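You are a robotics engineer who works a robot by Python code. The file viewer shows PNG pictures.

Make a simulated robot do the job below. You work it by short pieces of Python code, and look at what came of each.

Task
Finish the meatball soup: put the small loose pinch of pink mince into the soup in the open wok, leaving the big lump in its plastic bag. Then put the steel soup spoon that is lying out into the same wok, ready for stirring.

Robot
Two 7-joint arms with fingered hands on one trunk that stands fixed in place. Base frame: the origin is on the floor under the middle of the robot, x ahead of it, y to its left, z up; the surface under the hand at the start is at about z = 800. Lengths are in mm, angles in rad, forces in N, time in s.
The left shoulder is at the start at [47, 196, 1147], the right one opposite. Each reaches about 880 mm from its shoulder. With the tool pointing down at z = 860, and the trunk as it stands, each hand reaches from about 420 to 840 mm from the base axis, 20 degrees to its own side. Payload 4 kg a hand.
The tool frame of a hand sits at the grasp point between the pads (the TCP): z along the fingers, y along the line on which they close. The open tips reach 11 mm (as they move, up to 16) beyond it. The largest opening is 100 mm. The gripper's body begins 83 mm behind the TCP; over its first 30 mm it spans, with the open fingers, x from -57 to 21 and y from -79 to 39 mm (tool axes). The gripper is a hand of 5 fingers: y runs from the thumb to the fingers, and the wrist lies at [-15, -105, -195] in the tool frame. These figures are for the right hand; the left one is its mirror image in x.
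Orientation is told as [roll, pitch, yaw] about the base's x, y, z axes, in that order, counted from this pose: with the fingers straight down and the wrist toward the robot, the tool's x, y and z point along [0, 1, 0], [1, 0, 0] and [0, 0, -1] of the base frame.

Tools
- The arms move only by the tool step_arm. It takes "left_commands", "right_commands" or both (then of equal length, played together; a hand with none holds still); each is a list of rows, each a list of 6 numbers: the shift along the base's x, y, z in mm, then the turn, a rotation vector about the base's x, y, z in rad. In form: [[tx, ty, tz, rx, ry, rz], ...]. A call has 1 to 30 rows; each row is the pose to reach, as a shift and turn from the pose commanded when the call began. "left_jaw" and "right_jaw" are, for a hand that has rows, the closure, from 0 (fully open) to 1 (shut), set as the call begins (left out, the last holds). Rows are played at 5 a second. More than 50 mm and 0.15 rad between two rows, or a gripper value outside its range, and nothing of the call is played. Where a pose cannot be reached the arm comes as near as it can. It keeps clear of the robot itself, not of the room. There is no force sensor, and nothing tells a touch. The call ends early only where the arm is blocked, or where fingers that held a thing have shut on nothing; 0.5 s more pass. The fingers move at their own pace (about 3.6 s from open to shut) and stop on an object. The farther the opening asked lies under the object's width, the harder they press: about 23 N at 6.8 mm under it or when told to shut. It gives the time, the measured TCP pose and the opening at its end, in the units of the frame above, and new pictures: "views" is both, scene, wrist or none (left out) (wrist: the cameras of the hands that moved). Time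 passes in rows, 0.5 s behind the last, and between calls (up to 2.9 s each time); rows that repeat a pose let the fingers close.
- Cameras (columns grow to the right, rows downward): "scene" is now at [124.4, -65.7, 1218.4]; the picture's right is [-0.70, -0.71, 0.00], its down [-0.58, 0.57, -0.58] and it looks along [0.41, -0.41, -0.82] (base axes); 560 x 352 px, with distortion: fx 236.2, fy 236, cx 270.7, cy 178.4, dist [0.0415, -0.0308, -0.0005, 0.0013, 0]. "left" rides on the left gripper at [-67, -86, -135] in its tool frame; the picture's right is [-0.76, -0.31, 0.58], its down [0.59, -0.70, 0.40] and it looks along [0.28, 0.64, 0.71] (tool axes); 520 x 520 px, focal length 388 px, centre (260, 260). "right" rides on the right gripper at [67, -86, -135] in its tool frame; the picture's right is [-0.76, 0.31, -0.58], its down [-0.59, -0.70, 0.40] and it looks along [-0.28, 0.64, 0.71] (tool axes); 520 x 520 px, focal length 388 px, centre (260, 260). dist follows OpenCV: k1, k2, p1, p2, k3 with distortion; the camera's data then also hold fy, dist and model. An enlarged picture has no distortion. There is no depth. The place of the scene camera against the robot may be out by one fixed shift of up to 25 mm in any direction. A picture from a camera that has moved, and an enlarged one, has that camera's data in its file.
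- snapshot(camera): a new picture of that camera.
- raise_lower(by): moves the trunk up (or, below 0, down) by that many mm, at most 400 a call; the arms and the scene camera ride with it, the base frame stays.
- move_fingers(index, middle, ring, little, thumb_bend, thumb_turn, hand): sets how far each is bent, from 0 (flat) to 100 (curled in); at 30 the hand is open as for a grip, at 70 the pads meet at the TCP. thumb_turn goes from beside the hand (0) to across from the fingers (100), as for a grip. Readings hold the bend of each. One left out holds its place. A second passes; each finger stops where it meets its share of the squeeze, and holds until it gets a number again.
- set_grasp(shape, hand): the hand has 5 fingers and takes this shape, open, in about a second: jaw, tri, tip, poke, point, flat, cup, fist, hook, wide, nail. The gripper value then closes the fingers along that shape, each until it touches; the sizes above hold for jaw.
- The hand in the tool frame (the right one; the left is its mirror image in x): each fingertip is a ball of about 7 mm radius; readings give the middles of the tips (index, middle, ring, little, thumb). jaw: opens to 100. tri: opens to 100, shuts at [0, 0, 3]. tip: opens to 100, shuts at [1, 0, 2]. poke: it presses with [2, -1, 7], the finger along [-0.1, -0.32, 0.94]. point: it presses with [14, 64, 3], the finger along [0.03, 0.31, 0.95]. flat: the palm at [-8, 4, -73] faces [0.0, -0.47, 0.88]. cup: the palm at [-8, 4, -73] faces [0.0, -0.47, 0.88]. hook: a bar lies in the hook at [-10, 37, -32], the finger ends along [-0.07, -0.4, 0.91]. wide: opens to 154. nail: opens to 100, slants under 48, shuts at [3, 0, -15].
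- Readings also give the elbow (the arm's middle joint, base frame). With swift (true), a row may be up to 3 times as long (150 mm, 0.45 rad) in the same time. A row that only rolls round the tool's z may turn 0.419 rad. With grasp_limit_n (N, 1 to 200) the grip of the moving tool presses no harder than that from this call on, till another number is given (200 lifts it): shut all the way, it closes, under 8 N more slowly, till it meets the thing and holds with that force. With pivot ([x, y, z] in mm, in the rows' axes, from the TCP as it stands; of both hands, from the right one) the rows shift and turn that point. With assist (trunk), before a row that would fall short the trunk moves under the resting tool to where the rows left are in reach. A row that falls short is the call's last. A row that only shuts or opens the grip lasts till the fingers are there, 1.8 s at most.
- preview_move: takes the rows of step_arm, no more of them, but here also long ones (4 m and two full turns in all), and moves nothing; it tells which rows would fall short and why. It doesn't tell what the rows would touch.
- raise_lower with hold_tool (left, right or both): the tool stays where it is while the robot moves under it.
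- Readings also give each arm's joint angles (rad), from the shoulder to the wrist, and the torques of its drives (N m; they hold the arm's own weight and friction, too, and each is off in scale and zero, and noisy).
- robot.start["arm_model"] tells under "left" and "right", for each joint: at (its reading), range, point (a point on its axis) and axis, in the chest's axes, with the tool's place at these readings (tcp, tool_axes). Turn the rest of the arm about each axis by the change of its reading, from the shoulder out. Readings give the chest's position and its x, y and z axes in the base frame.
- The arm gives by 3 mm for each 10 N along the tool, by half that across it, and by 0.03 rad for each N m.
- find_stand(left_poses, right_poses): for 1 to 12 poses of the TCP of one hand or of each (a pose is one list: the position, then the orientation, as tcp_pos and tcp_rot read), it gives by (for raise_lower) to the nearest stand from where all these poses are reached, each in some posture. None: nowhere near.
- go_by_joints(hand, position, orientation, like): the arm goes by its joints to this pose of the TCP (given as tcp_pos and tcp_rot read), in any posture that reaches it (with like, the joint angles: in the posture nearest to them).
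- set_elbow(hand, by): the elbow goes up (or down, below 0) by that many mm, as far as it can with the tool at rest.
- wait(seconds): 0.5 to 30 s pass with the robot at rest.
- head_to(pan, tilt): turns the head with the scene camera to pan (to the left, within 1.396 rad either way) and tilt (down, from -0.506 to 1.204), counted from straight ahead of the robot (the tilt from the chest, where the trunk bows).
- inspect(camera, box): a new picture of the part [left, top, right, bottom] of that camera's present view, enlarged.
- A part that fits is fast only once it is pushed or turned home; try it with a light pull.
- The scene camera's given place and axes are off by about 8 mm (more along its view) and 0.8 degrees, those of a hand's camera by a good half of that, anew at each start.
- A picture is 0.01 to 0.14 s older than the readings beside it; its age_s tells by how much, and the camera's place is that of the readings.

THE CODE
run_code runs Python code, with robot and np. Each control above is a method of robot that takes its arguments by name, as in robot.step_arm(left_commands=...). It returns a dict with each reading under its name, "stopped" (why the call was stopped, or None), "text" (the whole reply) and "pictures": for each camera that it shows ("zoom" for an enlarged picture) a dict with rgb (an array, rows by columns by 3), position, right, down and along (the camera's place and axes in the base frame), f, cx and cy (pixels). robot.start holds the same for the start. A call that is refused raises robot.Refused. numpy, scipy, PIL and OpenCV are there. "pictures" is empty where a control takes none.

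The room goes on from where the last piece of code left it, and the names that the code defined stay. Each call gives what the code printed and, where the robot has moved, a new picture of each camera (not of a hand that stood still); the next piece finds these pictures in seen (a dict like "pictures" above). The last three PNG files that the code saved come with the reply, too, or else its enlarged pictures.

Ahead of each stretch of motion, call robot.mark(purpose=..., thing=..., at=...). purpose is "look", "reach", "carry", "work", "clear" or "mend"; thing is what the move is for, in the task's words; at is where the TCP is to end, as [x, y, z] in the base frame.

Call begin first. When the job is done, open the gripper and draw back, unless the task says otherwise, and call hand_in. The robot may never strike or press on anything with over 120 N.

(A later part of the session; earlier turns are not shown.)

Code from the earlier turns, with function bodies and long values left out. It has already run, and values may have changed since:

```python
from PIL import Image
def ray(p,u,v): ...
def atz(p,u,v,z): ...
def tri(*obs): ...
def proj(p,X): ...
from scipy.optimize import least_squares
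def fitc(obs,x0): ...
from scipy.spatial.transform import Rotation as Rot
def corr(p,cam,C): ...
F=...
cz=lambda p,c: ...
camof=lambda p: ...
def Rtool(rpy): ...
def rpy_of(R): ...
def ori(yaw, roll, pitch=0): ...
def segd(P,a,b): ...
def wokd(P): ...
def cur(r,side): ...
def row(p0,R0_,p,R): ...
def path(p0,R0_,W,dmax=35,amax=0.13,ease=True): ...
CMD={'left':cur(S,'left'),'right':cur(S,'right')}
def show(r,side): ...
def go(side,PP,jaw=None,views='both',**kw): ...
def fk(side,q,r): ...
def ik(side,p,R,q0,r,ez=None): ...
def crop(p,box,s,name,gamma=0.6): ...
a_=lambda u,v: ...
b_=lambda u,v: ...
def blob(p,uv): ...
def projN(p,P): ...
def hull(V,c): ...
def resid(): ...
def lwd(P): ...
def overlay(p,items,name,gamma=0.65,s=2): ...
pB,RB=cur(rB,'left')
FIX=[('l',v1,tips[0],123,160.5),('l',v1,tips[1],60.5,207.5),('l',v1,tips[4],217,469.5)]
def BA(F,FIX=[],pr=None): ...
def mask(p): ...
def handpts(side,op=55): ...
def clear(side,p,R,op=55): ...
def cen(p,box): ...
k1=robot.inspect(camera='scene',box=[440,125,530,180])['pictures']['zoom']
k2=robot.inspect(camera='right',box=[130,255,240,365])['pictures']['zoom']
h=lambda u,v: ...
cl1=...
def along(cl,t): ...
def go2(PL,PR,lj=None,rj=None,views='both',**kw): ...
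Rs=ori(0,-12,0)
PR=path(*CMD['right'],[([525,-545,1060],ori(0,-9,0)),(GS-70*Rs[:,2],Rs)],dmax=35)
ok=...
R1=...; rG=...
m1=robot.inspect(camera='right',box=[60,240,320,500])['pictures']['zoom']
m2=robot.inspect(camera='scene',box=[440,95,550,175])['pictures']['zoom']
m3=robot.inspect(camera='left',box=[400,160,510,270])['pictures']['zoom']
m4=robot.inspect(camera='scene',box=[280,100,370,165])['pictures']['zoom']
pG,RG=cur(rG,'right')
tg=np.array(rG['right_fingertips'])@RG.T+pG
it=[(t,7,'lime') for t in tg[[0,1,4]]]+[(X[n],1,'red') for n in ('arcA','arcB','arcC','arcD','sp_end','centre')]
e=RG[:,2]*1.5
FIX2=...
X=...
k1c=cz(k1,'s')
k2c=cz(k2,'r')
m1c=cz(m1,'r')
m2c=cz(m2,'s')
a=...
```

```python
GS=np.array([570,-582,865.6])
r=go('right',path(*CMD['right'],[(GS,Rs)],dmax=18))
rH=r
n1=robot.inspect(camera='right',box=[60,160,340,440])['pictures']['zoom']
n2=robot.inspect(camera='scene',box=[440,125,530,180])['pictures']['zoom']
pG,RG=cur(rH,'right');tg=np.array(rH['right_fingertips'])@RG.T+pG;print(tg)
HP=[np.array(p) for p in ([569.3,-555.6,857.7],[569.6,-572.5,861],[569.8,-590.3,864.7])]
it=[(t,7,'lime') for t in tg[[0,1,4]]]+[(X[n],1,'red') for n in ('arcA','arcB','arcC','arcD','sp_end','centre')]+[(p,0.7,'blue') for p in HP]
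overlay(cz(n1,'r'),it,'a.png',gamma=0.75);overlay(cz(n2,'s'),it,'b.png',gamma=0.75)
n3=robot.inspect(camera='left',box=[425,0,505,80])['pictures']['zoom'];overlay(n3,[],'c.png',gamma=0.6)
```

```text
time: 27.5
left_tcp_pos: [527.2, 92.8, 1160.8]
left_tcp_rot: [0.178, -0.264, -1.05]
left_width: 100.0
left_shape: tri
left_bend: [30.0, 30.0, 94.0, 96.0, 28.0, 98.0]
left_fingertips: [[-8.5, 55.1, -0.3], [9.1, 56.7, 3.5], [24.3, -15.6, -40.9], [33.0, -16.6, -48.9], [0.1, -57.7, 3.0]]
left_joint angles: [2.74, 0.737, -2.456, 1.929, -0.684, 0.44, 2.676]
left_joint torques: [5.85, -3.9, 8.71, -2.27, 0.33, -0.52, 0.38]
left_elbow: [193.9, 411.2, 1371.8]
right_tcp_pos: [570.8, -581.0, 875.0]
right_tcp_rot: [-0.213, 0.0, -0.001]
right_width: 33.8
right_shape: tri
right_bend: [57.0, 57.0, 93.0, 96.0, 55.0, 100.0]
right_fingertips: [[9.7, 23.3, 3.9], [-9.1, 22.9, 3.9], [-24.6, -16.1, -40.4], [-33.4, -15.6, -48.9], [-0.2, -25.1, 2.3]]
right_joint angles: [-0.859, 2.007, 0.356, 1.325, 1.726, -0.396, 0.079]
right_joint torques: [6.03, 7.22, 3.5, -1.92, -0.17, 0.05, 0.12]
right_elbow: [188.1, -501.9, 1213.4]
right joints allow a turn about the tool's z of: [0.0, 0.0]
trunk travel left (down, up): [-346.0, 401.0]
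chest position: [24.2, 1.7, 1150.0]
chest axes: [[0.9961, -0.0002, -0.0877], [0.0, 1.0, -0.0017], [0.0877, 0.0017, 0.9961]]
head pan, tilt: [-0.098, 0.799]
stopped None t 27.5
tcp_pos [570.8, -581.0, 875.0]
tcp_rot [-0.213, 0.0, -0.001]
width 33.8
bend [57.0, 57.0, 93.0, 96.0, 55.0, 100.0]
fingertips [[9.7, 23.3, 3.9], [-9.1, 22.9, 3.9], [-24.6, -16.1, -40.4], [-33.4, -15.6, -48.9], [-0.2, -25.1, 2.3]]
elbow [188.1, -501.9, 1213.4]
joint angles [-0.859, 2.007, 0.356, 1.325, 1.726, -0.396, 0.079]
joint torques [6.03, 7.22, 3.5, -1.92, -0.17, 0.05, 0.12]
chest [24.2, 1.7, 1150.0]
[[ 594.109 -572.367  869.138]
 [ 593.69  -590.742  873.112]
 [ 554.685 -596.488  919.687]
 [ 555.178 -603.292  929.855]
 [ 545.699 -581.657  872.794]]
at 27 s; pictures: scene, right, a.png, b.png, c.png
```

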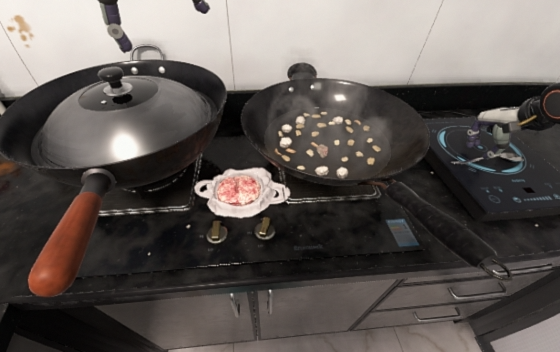

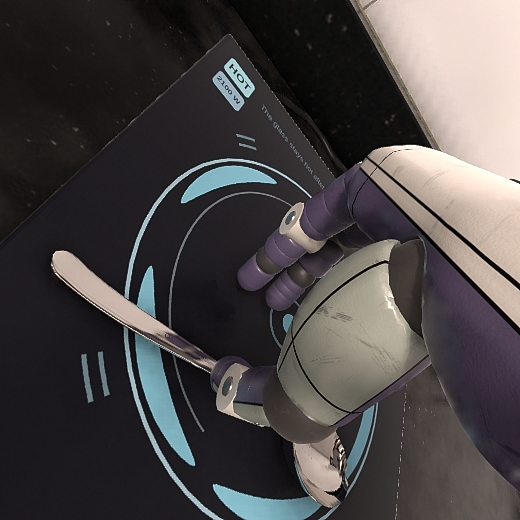

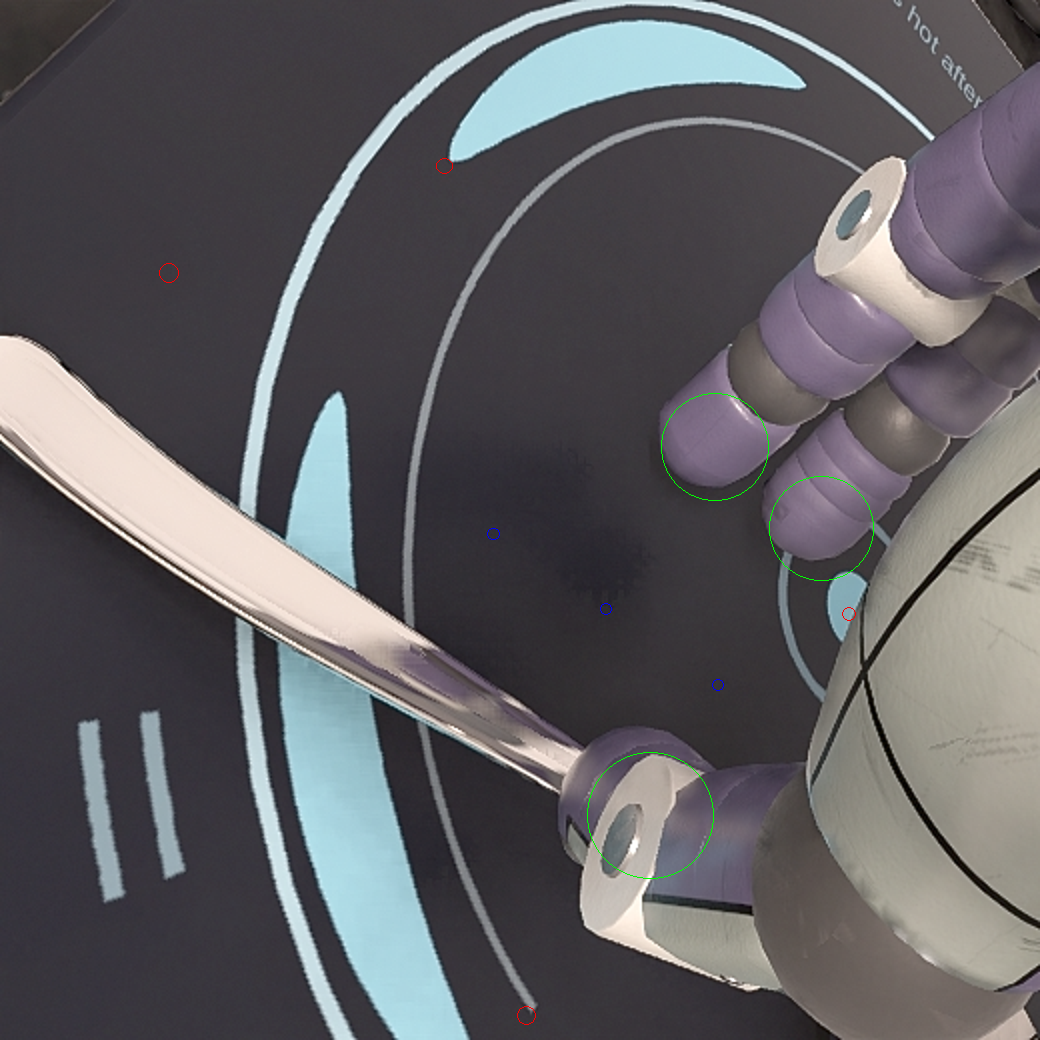

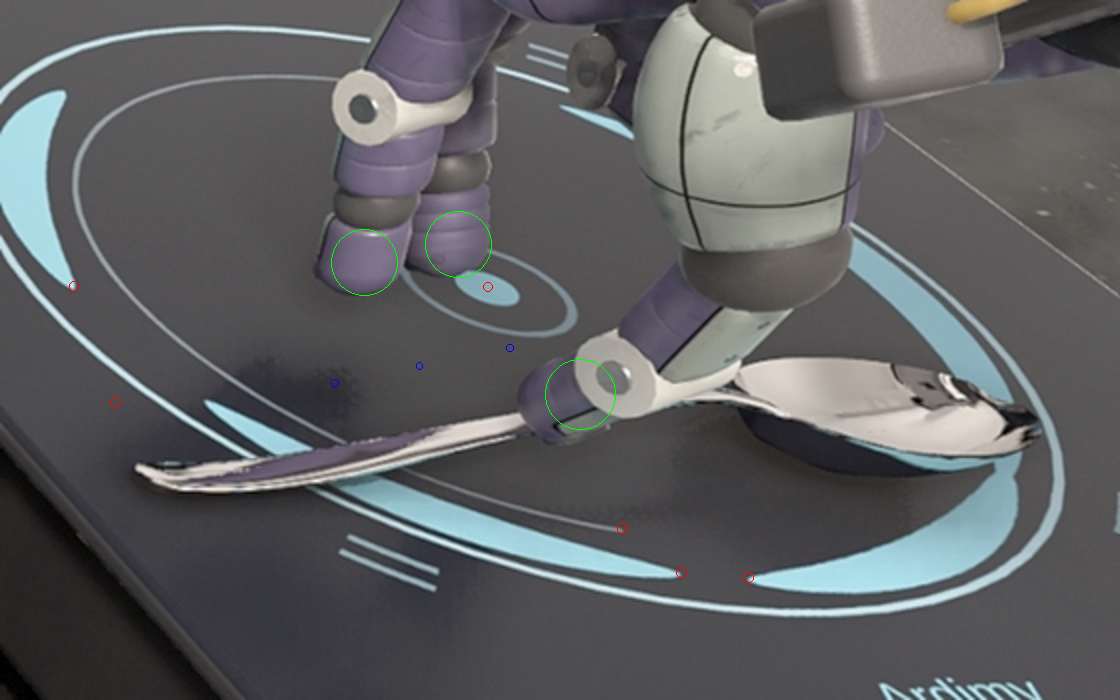

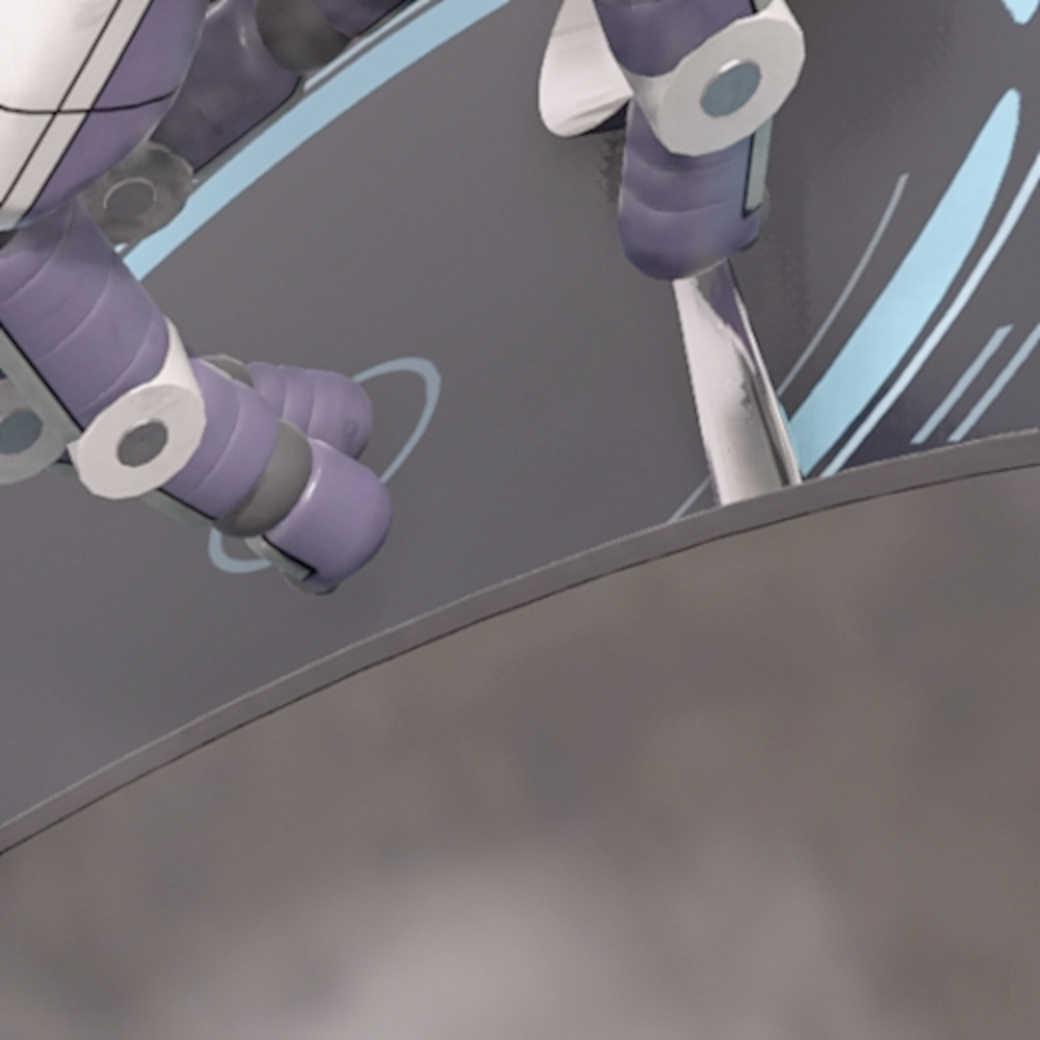

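```python
n1c=cz(n1,'r');n2c=cz(n2,'s')
print(tri((cz(rH['pictures']['right'],'r'),53,256),(n2c,*h(136,468))))
cl2=np.array([(136,468),(200,477),(300,466),(400,447),(510,424)])
for uv in [(100,455),(300,600),(450,695),(560,765)]:
    print(min([tri((n1c,*h(*uv)),(n2c,*h(*along(cl2,t)))) for t in np.linspace(0,4,300)],key=lambda a:a[1][0]))
U=np.array([546,-578.5,892.])
robot.mark(purpose='mend',thing='steel soup spoon',at=U.tolist())
r=go('right',[(np.array([570,-581,878.]),Rs),(np.array([568,-579,890.]),Rs),(np.array([556,-578,895.]),Rs),(U,Rs)])
rI=r
o1=robot.inspect(camera='right',box=[40,190,320,470])['pictures']['zoom']
o2=robot.inspect(camera='scene',box=[440,125,530,180])['pictures']['zoom']
pG,RG=cur(rI,'right');tg=np.array(rI['right_fingertips'])@RG.T+pG
it=[(t,7,'lime') for t in tg[[0,1,4]]]+[(X[n],1,'red') for n in ('arcA','arcB','arcC','arcD','centre')]
overlay(cz(o1,'r'),it,'a.png',gamma=0.75);overlay(cz(o2,'s'),it,'b.png',gamma=0.75)
```

```text
(array([ 548.31 , -499.431,  855.679]), [0.4, 0.4])
(array([ 549.805, -515.079,  851.484]), [0.0, 0.0])
(array([ 549.448, -540.749,  853.927]), [0.0, 0.0])
(array([ 549.632, -560.395,  857.795]), [0.0, 0.0])
(array([ 549.089, -575.052,  862.024]), [0.0, 0.0])
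stopped None t 28.8
tcp_pos [546.6, -580.4, 892.4]
tcp_rot [-0.211, -0.002, -0.001]
width 30.3
bend [57.0, 57.0, 93.0, 96.0, 59.0, 100.0]
fingertips [[9.7, 23.3, 3.9], [-9.1, 22.9, 3.9], [-24.6, -16.1, -40.4], [-33.4, -15.6, -48.9], [0.3, -24.1, 2.8]]
elbow [155.2, -515.3, 1218.4]
joint angles [-0.661, 1.923, 0.258, 1.447, 1.59, -0.464, 0.15]
joint torques [11.78, 13.63, 9.63, -2.03, 0.08, 0.78, 0.25]
chest [26.2, -0.2, 1149.0]
at 29 s; pictures: scene, right, a.png, b.png
```

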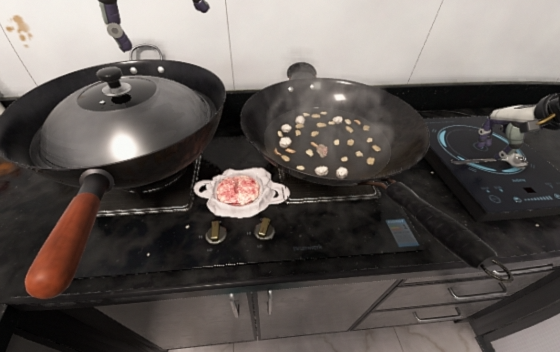

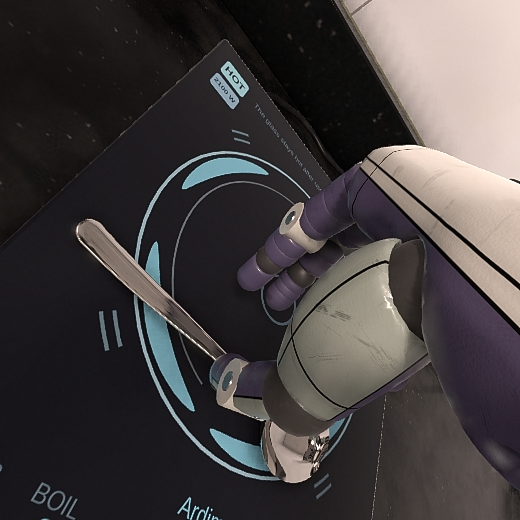

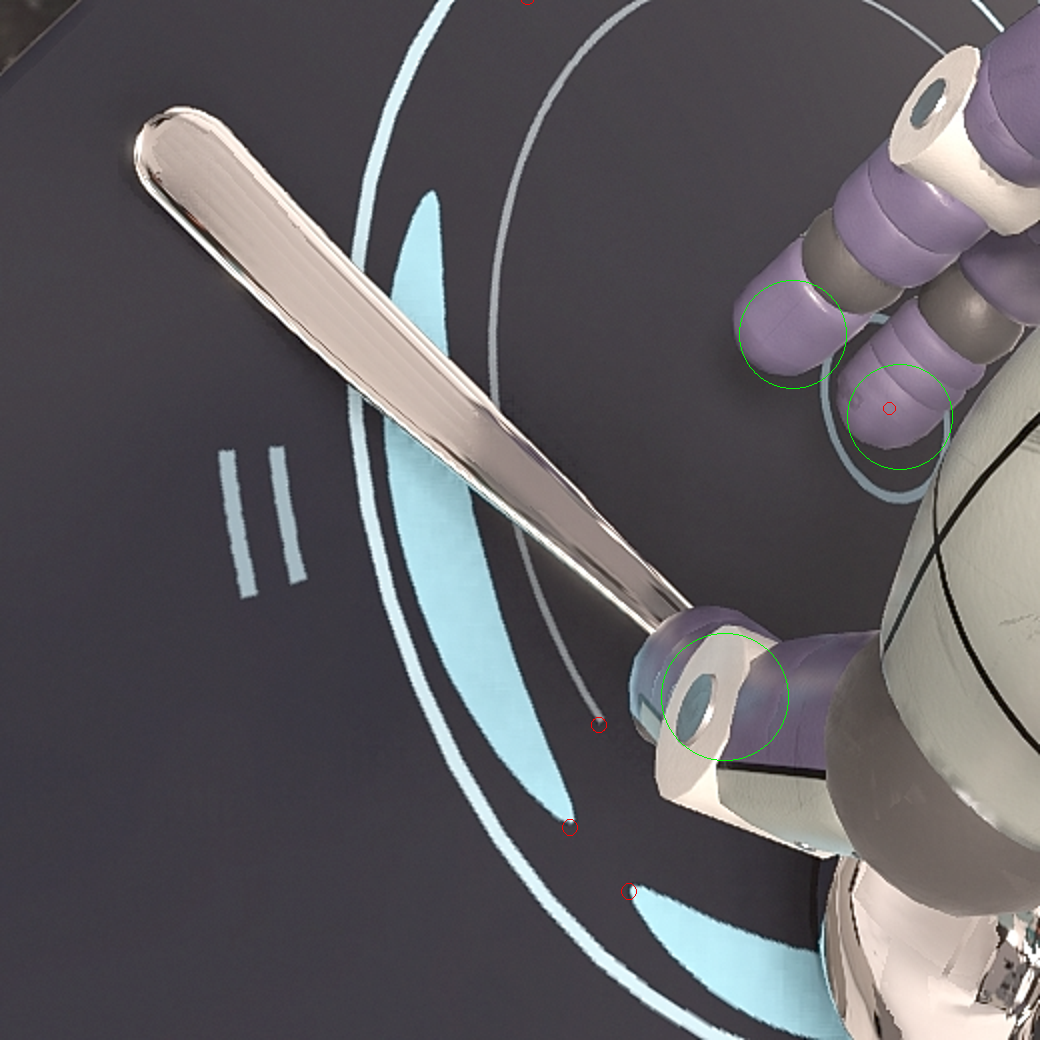

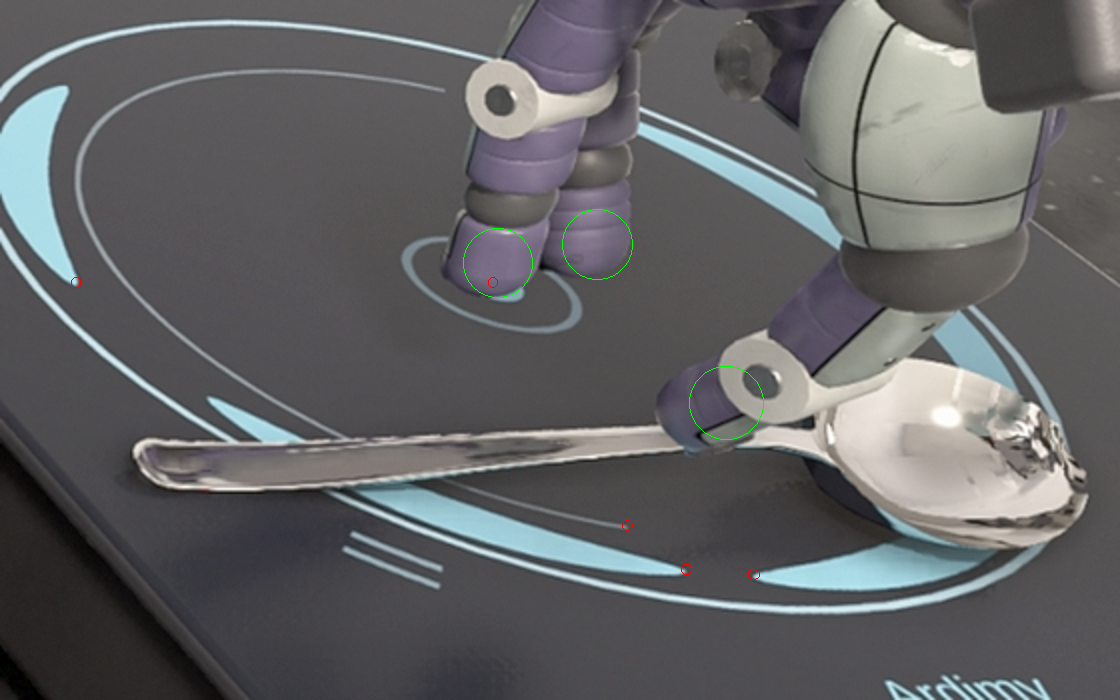

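```python
ims=[]
def snap_sp():
    z=robot.inspect(camera='scene',box=[445,135,535,180]);return z['pictures']['zoom']
ims.append(snap_sp())
r=robot.wait(seconds=1.5);print(r['time'])
ims.append(snap_sp())
a=Image.fromarray(np.vstack([i['rgb'] for i in ims]));a.resize((a.width*2,a.height*2),Image.BICUBIC).save('a.png')
```

```text
30.3
at 30 s; pictures: scene, a.png
```

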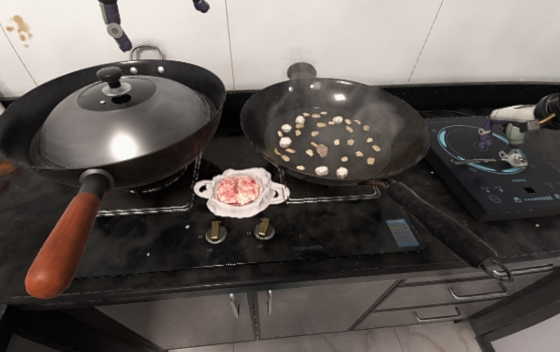

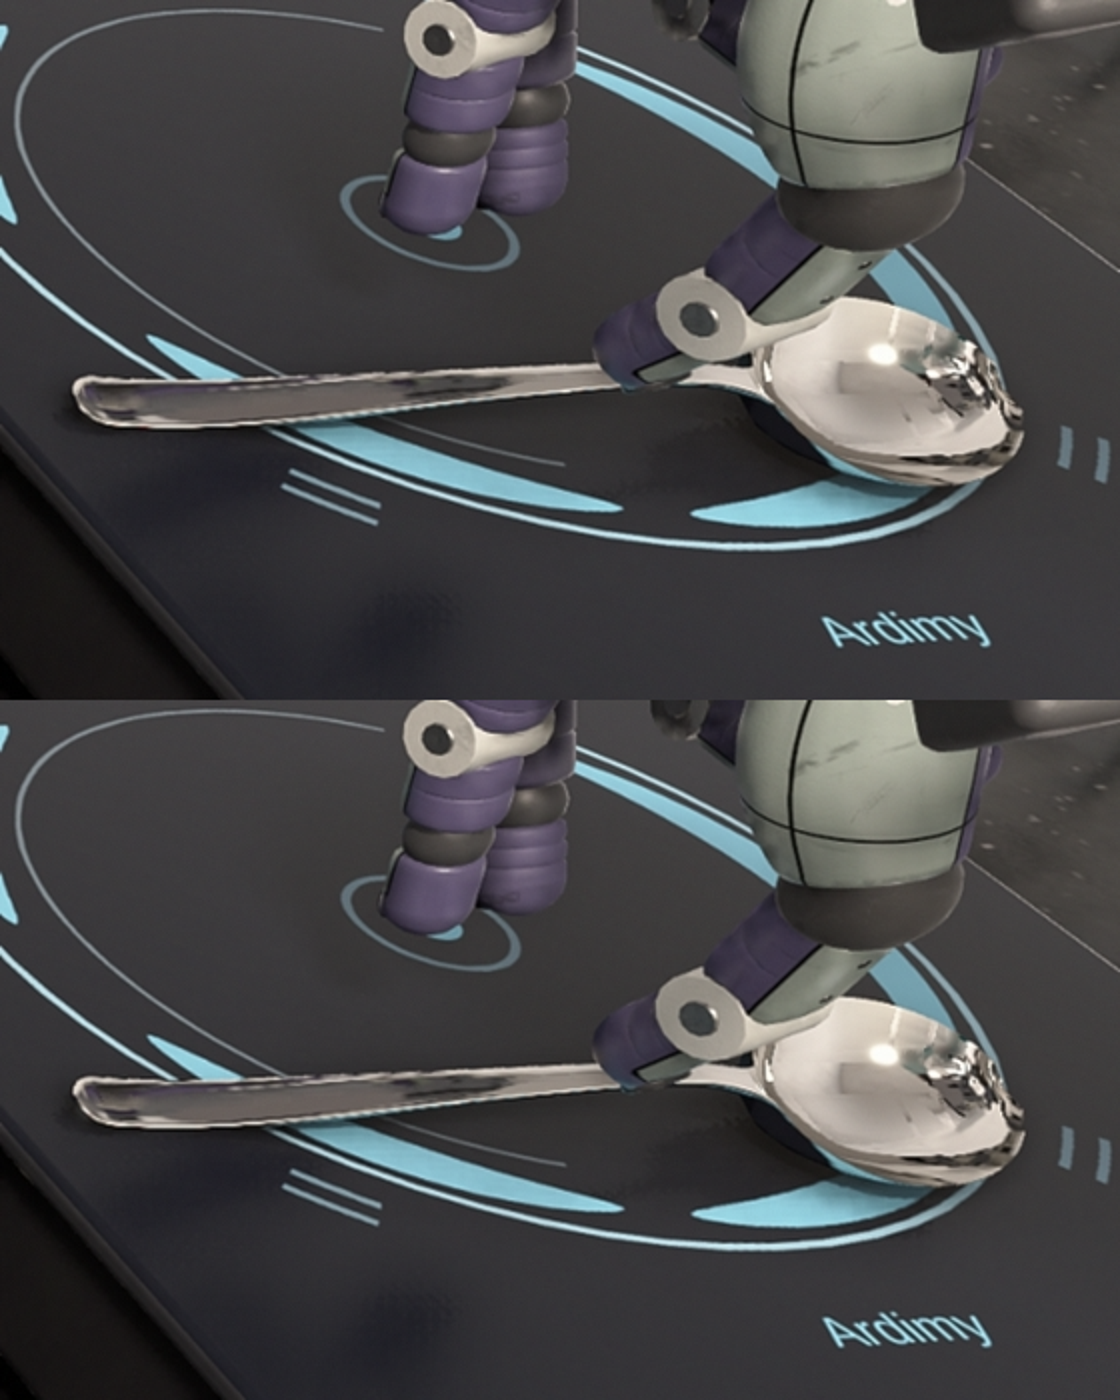

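```python
o3=robot.inspect(camera='left',box=[445,0,520,75])['pictures']['zoom']
o1c=cz(o1,'r');o2c=cz(o2,'s');o3c=cz(o3,'l')
print('end',tri((o1c,*h(148,122)),(o2c,*h(135,452))))
print('arcC',tri((o1c,*h(602,722)),(o2c,*h(627,526))),'arcA',tri((o1c,*h(573,825)),(o2c,*h(686,570))),'arcF',tri((o1c,*h(433,191)),(o2c,*h(208,399))))
far2=np.array([(150,438),(200,440),(300,440),(400,435),(500,430),(600,426),(660,425)])
near2=np.array([(160,484),(200,490),(300,487),(400,479),(500,470),(600,459),(680,451)])
far1=[(250,155),(350,257),(450,360),(550,464),(620,536),(680,597)]
near1=[(200,240),(300,337),(400,426),(500,508),(570,565),(640,624)]
E=[]
for L,cl in ((far1,far2),(near1,near2)):
  for uv in L:
    b=min([tri((o1c,*h(*uv)),(o2c,*h(*along(cl,t)))) for t in np.linspace(0,6.5,400)],key=lambda a:a[1][0]);E.append(b[0]);print(np.round(b[0],1),b[1])
  print()
overlay(o3c,[(p,0.7,'blue') for p in E]+[(t,7,'lime') for t in tg[[0,1,4]]]+[(X[n],1,'red') for n in ('arcA','arcB','arcC','centre')],'a.png',gamma=0.6)
```

```text
end (array([ 550.434, -499.276,  857.204]), [0.5, 0.5])
arcC (array([ 527.669, -591.303,  852.295]), [0.2, 0.2]) arcA (array([ 514.595, -593.553,  852.39 ]), [0.1, 0.1]) arcF (array([ 572.175, -531.983,  852.01 ]), [0.6, 0.6])
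[ 556.5 -510.4  855.4] [0.0, 0.0]
[ 554.7 -527.2  855.5] [0.0, 0.0]
[ 551.2 -544.5  858. ] [0.0, 0.0]
[ 546.3 -561.5  862.6] [0.0, 0.0]
[ 543.3 -573.7  865.4] [0.0, 0.0]
[ 540.7 -584.5  867.7] [0.0, 0.0]

[ 546.2 -513.   850.6] [0.0, 0.0]
[ 543.7 -528.9  852.2] [0.0, 0.0]
[ 541.6 -544.7  854.7] [0.0, 0.0]
[ 540.3 -561.1  856.7] [0.0, 0.0]
[ 539.4 -572.9  858.4] [0.0, 0.0]
[ 537.6 -584.6  861.3] [0.0, 0.0]
at 30 s; pictures: a.png
```

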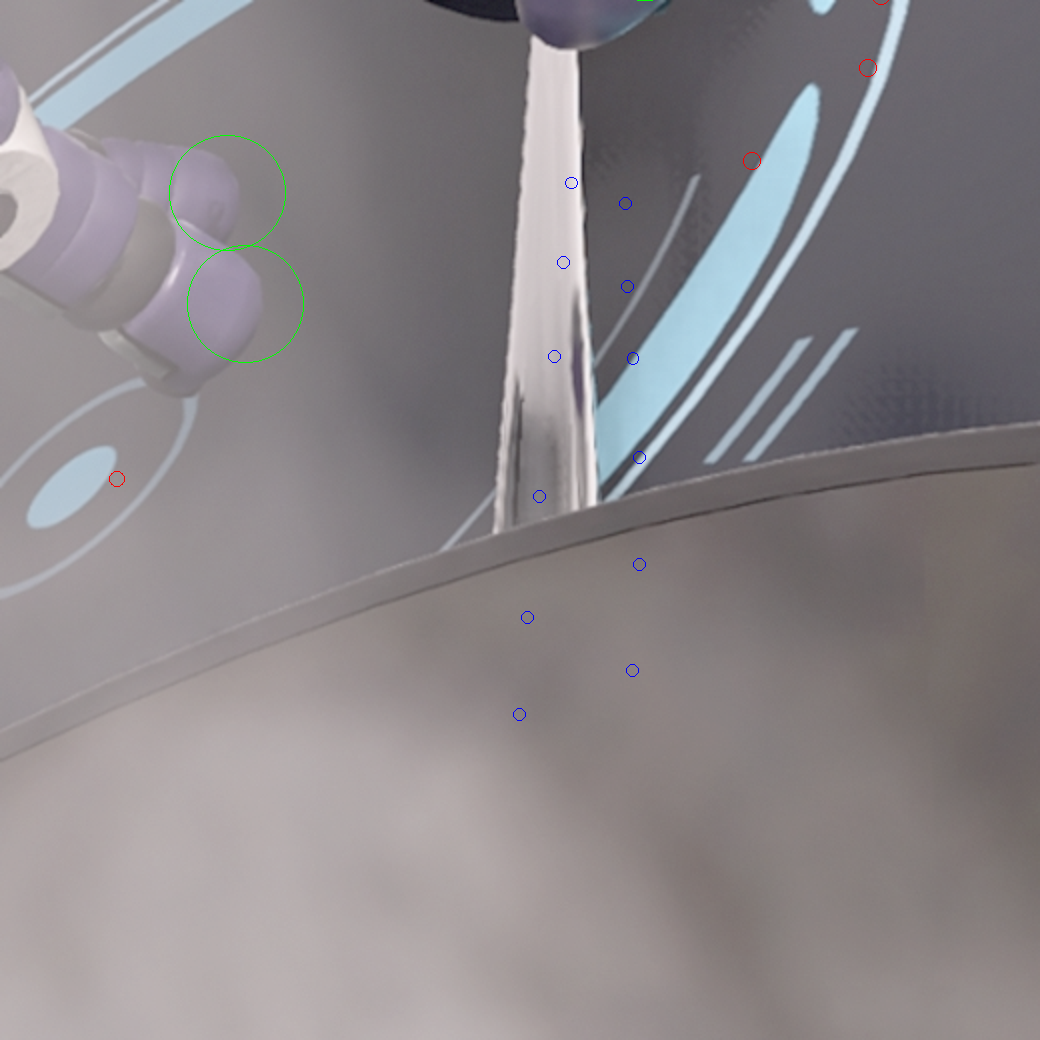

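```python
def fitbowl(obs,c0,yaw):
    def f(x):
        R=Rot.from_euler('xyz',[x[3],x[4],yaw]).as_matrix();res=[]
        for p,u,v in obs:
            o,d=ray(p,u,v);P=o+d*((x[:3]-o)@R[:,2])/(d@R[:,2]);q=(P-x[:3])@R
            res.append((np.hypot(q[0]/x[5],q[1]/x[6])-1)*24)
        return res+[(x[5]-23.5)*0.7,(x[6]-25.5)*0.7]
    s=least_squares(f,list(c0)+[0,0,23,25]);return s.x[:3],np.degrees(s.x[3:5]),s.x[5:],np.round(s.fun,1)
ob0=[(k1c,*h(*p)) for p in [(708,280),(730,260),(780,254),(850,260),(920,283),(970,318),(991,350),(975,377),(920,388),(860,383),(800,362),(740,325)]]+[(k2c,*h(*p)) for p in [(820,566),(890,585),(950,650),(971,720),(945,790),(880,819),(800,795),(745,730),(731,660),(760,590)]]
print(fitbowl(ob0,[569,-662,866],0))
RI=cz(rI['pictures']['right'],'r')
ob1=[(o2c,*h(*p)) for p in [(828,425),(850,470),(900,517),(960,542),(1010,547),(1060,530),(1086,495),(1075,460),(1040,408),(990,376),(915,358)]]+[(o1c,*h(*p)) for p in [(838,865),(823,930),(828,990),(845,1035)]]+[(RI,293,483),(RI,315,473),(RI,328,448),(RI,329,432)]
print(fitbowl(ob1,[527,-652,866],np.radians(-10)))
```

```text
(array([ 569.515, -662.163,  866.848]), array([-2.134,  0.329]), array([22.389, 24.343]), array([ 0.3, -0.2, -1.3, -0.1,  0.7,  0. ,  0.4,  0.4,  0.4,  1.1, -0.1,
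       -1.1,  0.7,  0.5, -0.4, -0.1, -0.5, -0.8, -0.7, -0.7, -0.4,  0.5,
       -0.8, -0.8]))
(array([ 528.331, -650.564,  867.844]), array([  4.005, -21.31 ]), array([21.341, 25.136]), array([-0.2, -0.4,  0.2, -0. , -0.3, -0.7,  0.3, -0.7,  0.2, -0.1, -0.7,
        0.1,  0.2,  0.1,  0.2, -0.2,  0.4,  0.4,  0.1, -1.5, -0.3]))
at 30 s; pictures: none, as the robot has not moved
```

```python
Rs2=ori(-8,-12,-12);print(Rs2)
HPt=np.array([540,-580,863.5])
GS=HPt-3.6*Rs2[:,2]+0.5*Rs2[:,1];print(GS)
robot.mark(purpose='reach',thing='steel soup spoon',at=GS.tolist())
PP=path(*CMD['right'],[(GS+[-0.5,1,17],ori(-6,-12,-9)),(GS,Rs2)],dmax=10,amax=0.1)
for p,R in PP: print(np.round(p,1),np.round(p+R@[0,-21,3],1),np.round(p+R@[0,20,4],1))
r=go('right',PP,jaw=0.75)
def look_sp(r):
    global n1,n2,n3,tg
    n1=robot.inspect(camera='right',box=[80,190,340,450])['pictures']['zoom']
    n2=robot.inspect(camera='scene',box=[445,130,535,185])['pictures']['zoom']
    pG,RG=cur(r,'right');tg=np.array(r['right_fingertips'])@RG.T+pG;print(tg[[0,1,4]])
    it=[(t,7,'lime') for t in tg[[0,1,4]]]+[(X[n],1,'red') for n in ('arcA','arcB','arcC','arcD','centre')]+[((E[i]+E[i+6])/2,0.7,'blue') for i in range(6)]
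    overlay(cz(n1,'r'),it,'a.png',gamma=0.75);overlay(cz(n2,'s'),it,'b.png',gamma=0.75)
    n3=robot.inspect(camera='left',box=[450,0,515,65])['pictures']['zoom'];overlay(n3,[],'c.png',gamma=0.6)
look_sp(r)
```

```text
[[ 0.179  0.969  0.172]
 [ 0.963 -0.136 -0.234]
 [-0.203  0.208 -0.957]]
[ 539.863 -579.225  867.048]
[ 544.7 -578.4  891.2] [ 523.7 -578.7  887.7] [ 564.7 -579.6  887.8]
[ 542.  -578.2  889.1] [ 521.3 -577.8  884.5] [ 562.2 -580.1  886.8]
[ 539.5 -578.2  884.7] [ 519.2 -576.8  878.7] [ 559.7 -581.1  883.8]
[ 539.  -578.6  877.3] [ 518.9 -576.8  870.7] [ 559.1 -581.8  877.1]
[ 539.5 -579.   870.4] [ 519.6 -577.   863.4] [ 559.6 -582.5  870.6]
[ 539.9 -579.2  867. ] [ 520.  -577.1  859.8] [ 559.9 -582.9  867.4]
stopped None t 31.8
tcp_pos [539.1, -579.1, 868.5]
tcp_rot [-0.206, -0.207, -0.145]
width 25.6
bend [61.0, 60.0, 94.0, 96.0, 60.0, 100.0]
fingertips [[8.6, 18.6, 4.5], [-9.2, 18.8, 3.6], [-23.0, -17.0, -40.5], [-33.4, -15.6, -48.9], [0.3, -19.4, 2.6]]
elbow [114.7, -531.2, 1175.5]
joint angles [-0.67, 1.749, 0.297, 1.611, 0.771, -0.443, 0.918]
joint torques [10.43, 12.07, 9.19, -0.58, -0.16, 0.5, 0.44]
chest [26.0, -0.0, 1149.1]
[[ 559.449 -574.494  866.29 ]
 [ 556.232 -591.447  870.757]
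 [ 520.809 -576.67   861.962]]
at 32 s; pictures: scene, right, a.png, b.png, c.png
```

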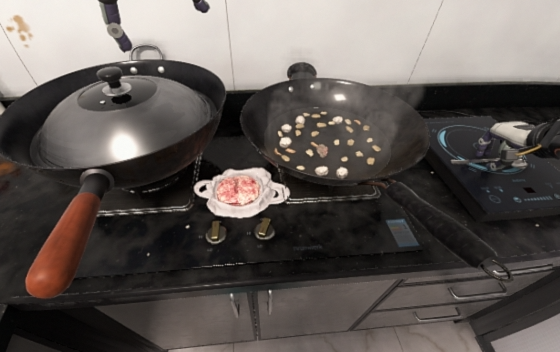

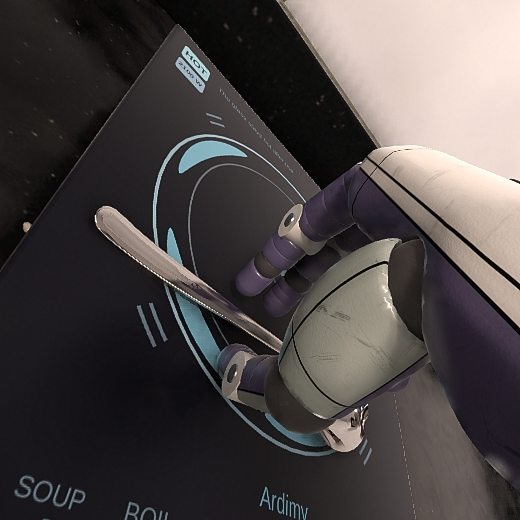

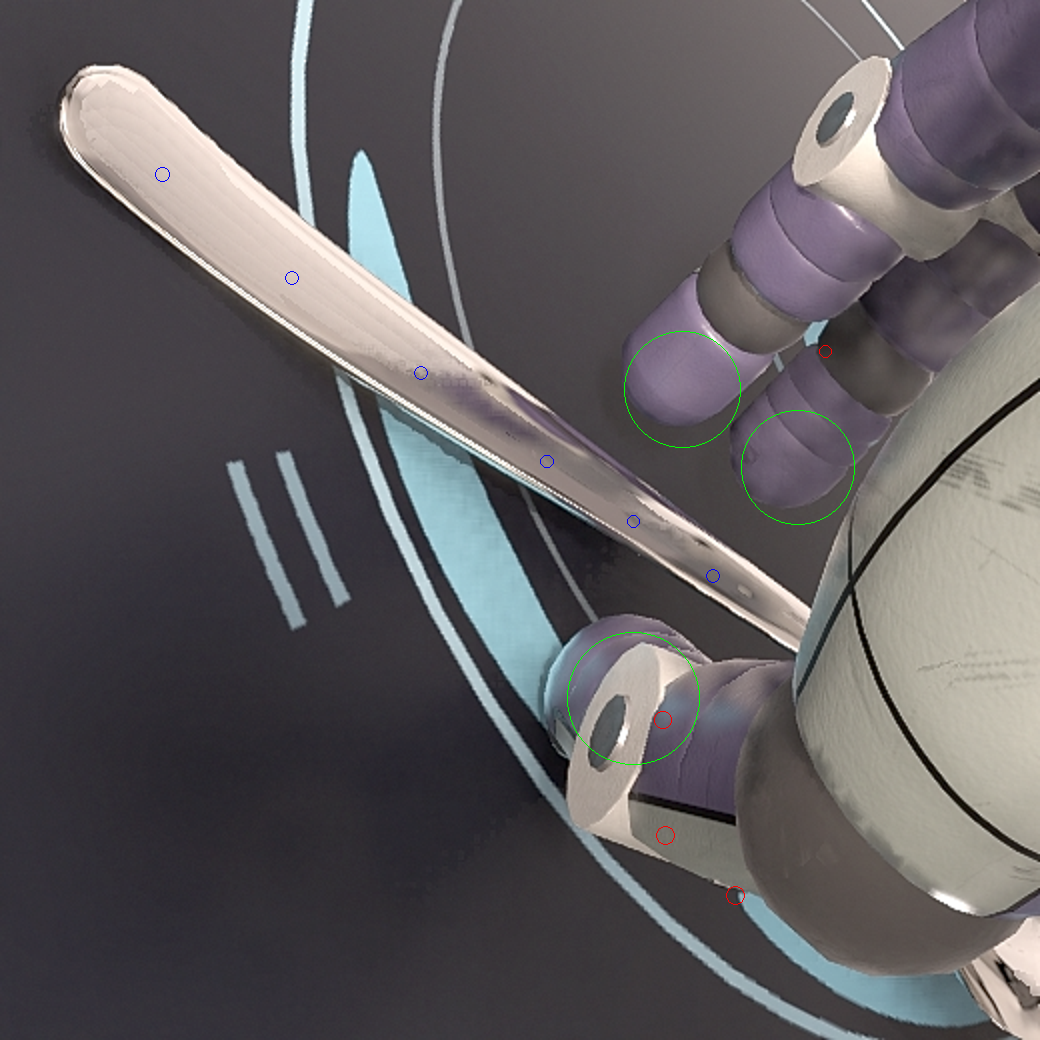

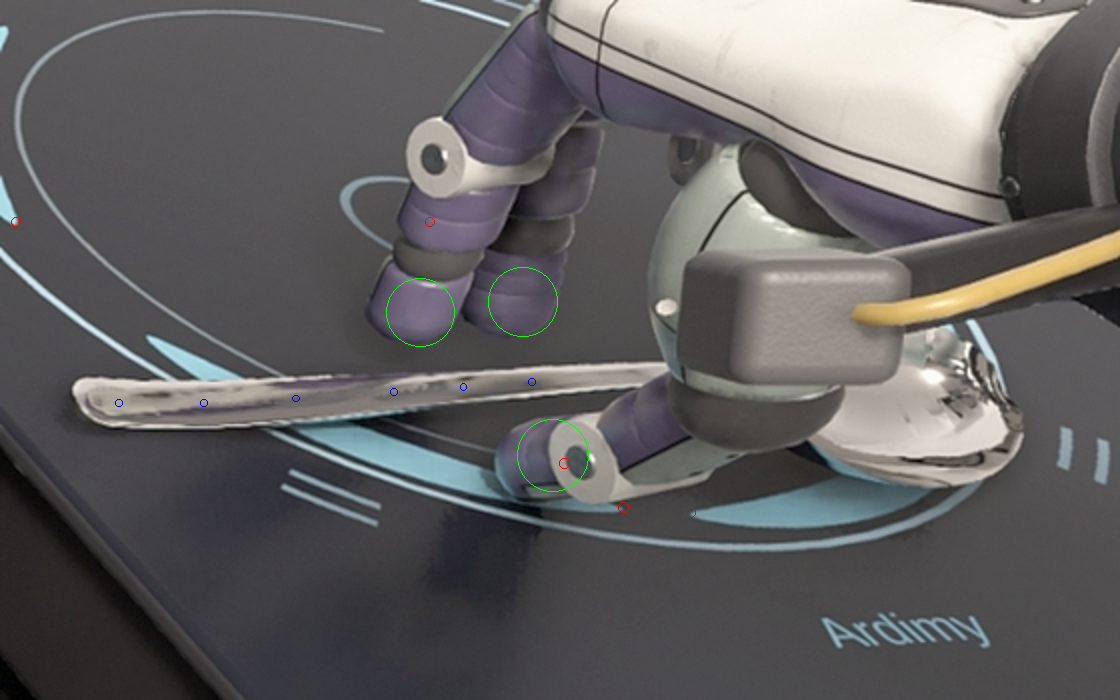

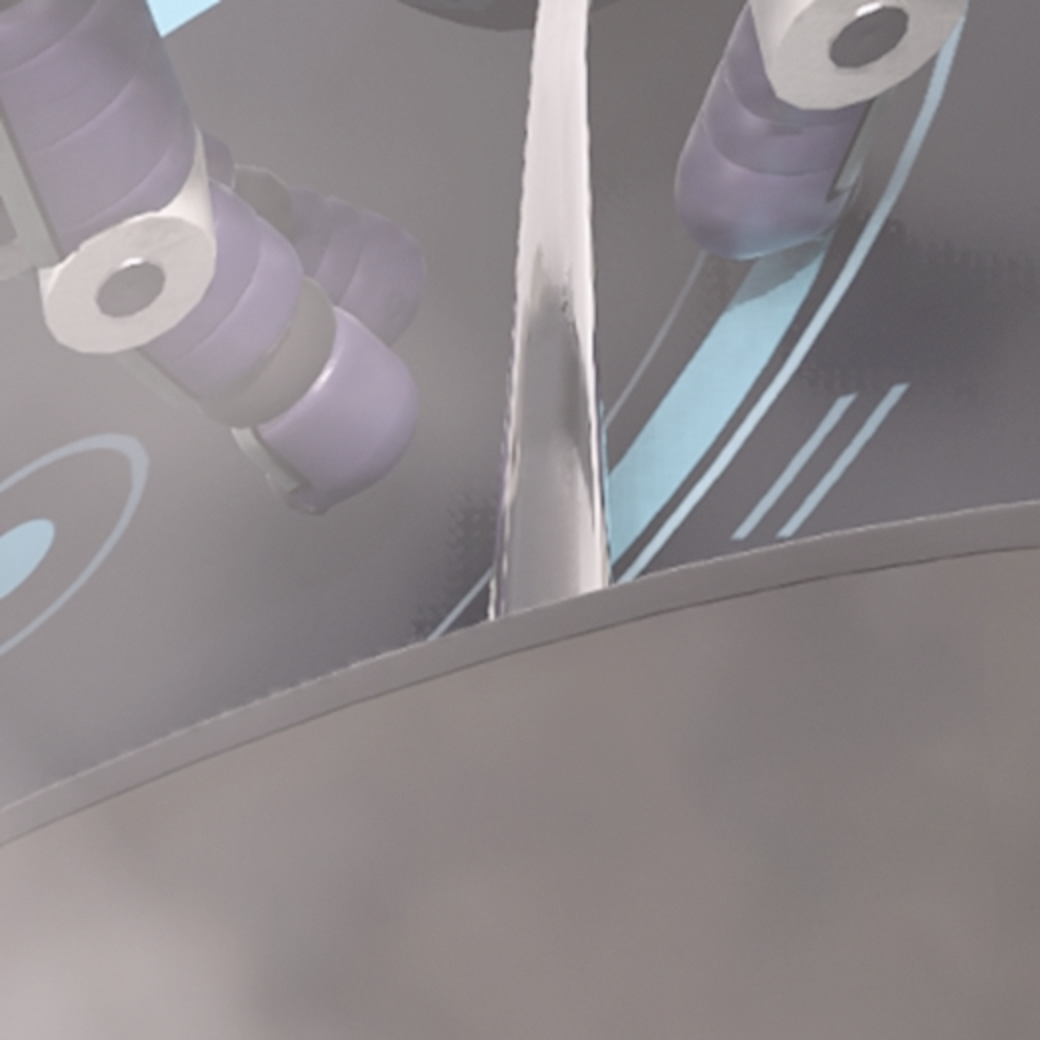

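```python
GS2=GS+[0,0,-1.0]
r=go('right',[(GS2,Rs2)]*4,jaw=1.0,grasp_limit_n=10)
look_sp(r)
```

```text
stopped None t 33.1
tcp_pos [539.9, -579.1, 868.2]
tcp_rot [-0.209, -0.208, -0.142]
width 3.4
bend [69.0, 69.0, 94.0, 96.0, 67.0, 100.0]
fingertips [[9.0, 8.7, 2.3], [-7.7, 6.9, 4.9], [-23.0, -17.0, -40.5], [-33.4, -15.6, -48.9], [-0.4, -12.2, 2.9]]
elbow [120.9, -530.2, 1176.2]
joint angles [-0.682, 1.754, 0.3, 1.606, 0.764, -0.436, 0.927]
joint torques [9.67, 11.87, 8.83, -0.44, -0.1, 0.39, 0.37]
chest [26.1, -0.1, 1149.0]
[[ 550.347 -572.182  865.968]
 [ 546.027 -588.612  866.498]
 [ 528.506 -578.474  862.986]]
at 33 s; pictures: scene, right, a.png, b.png, c.png
```

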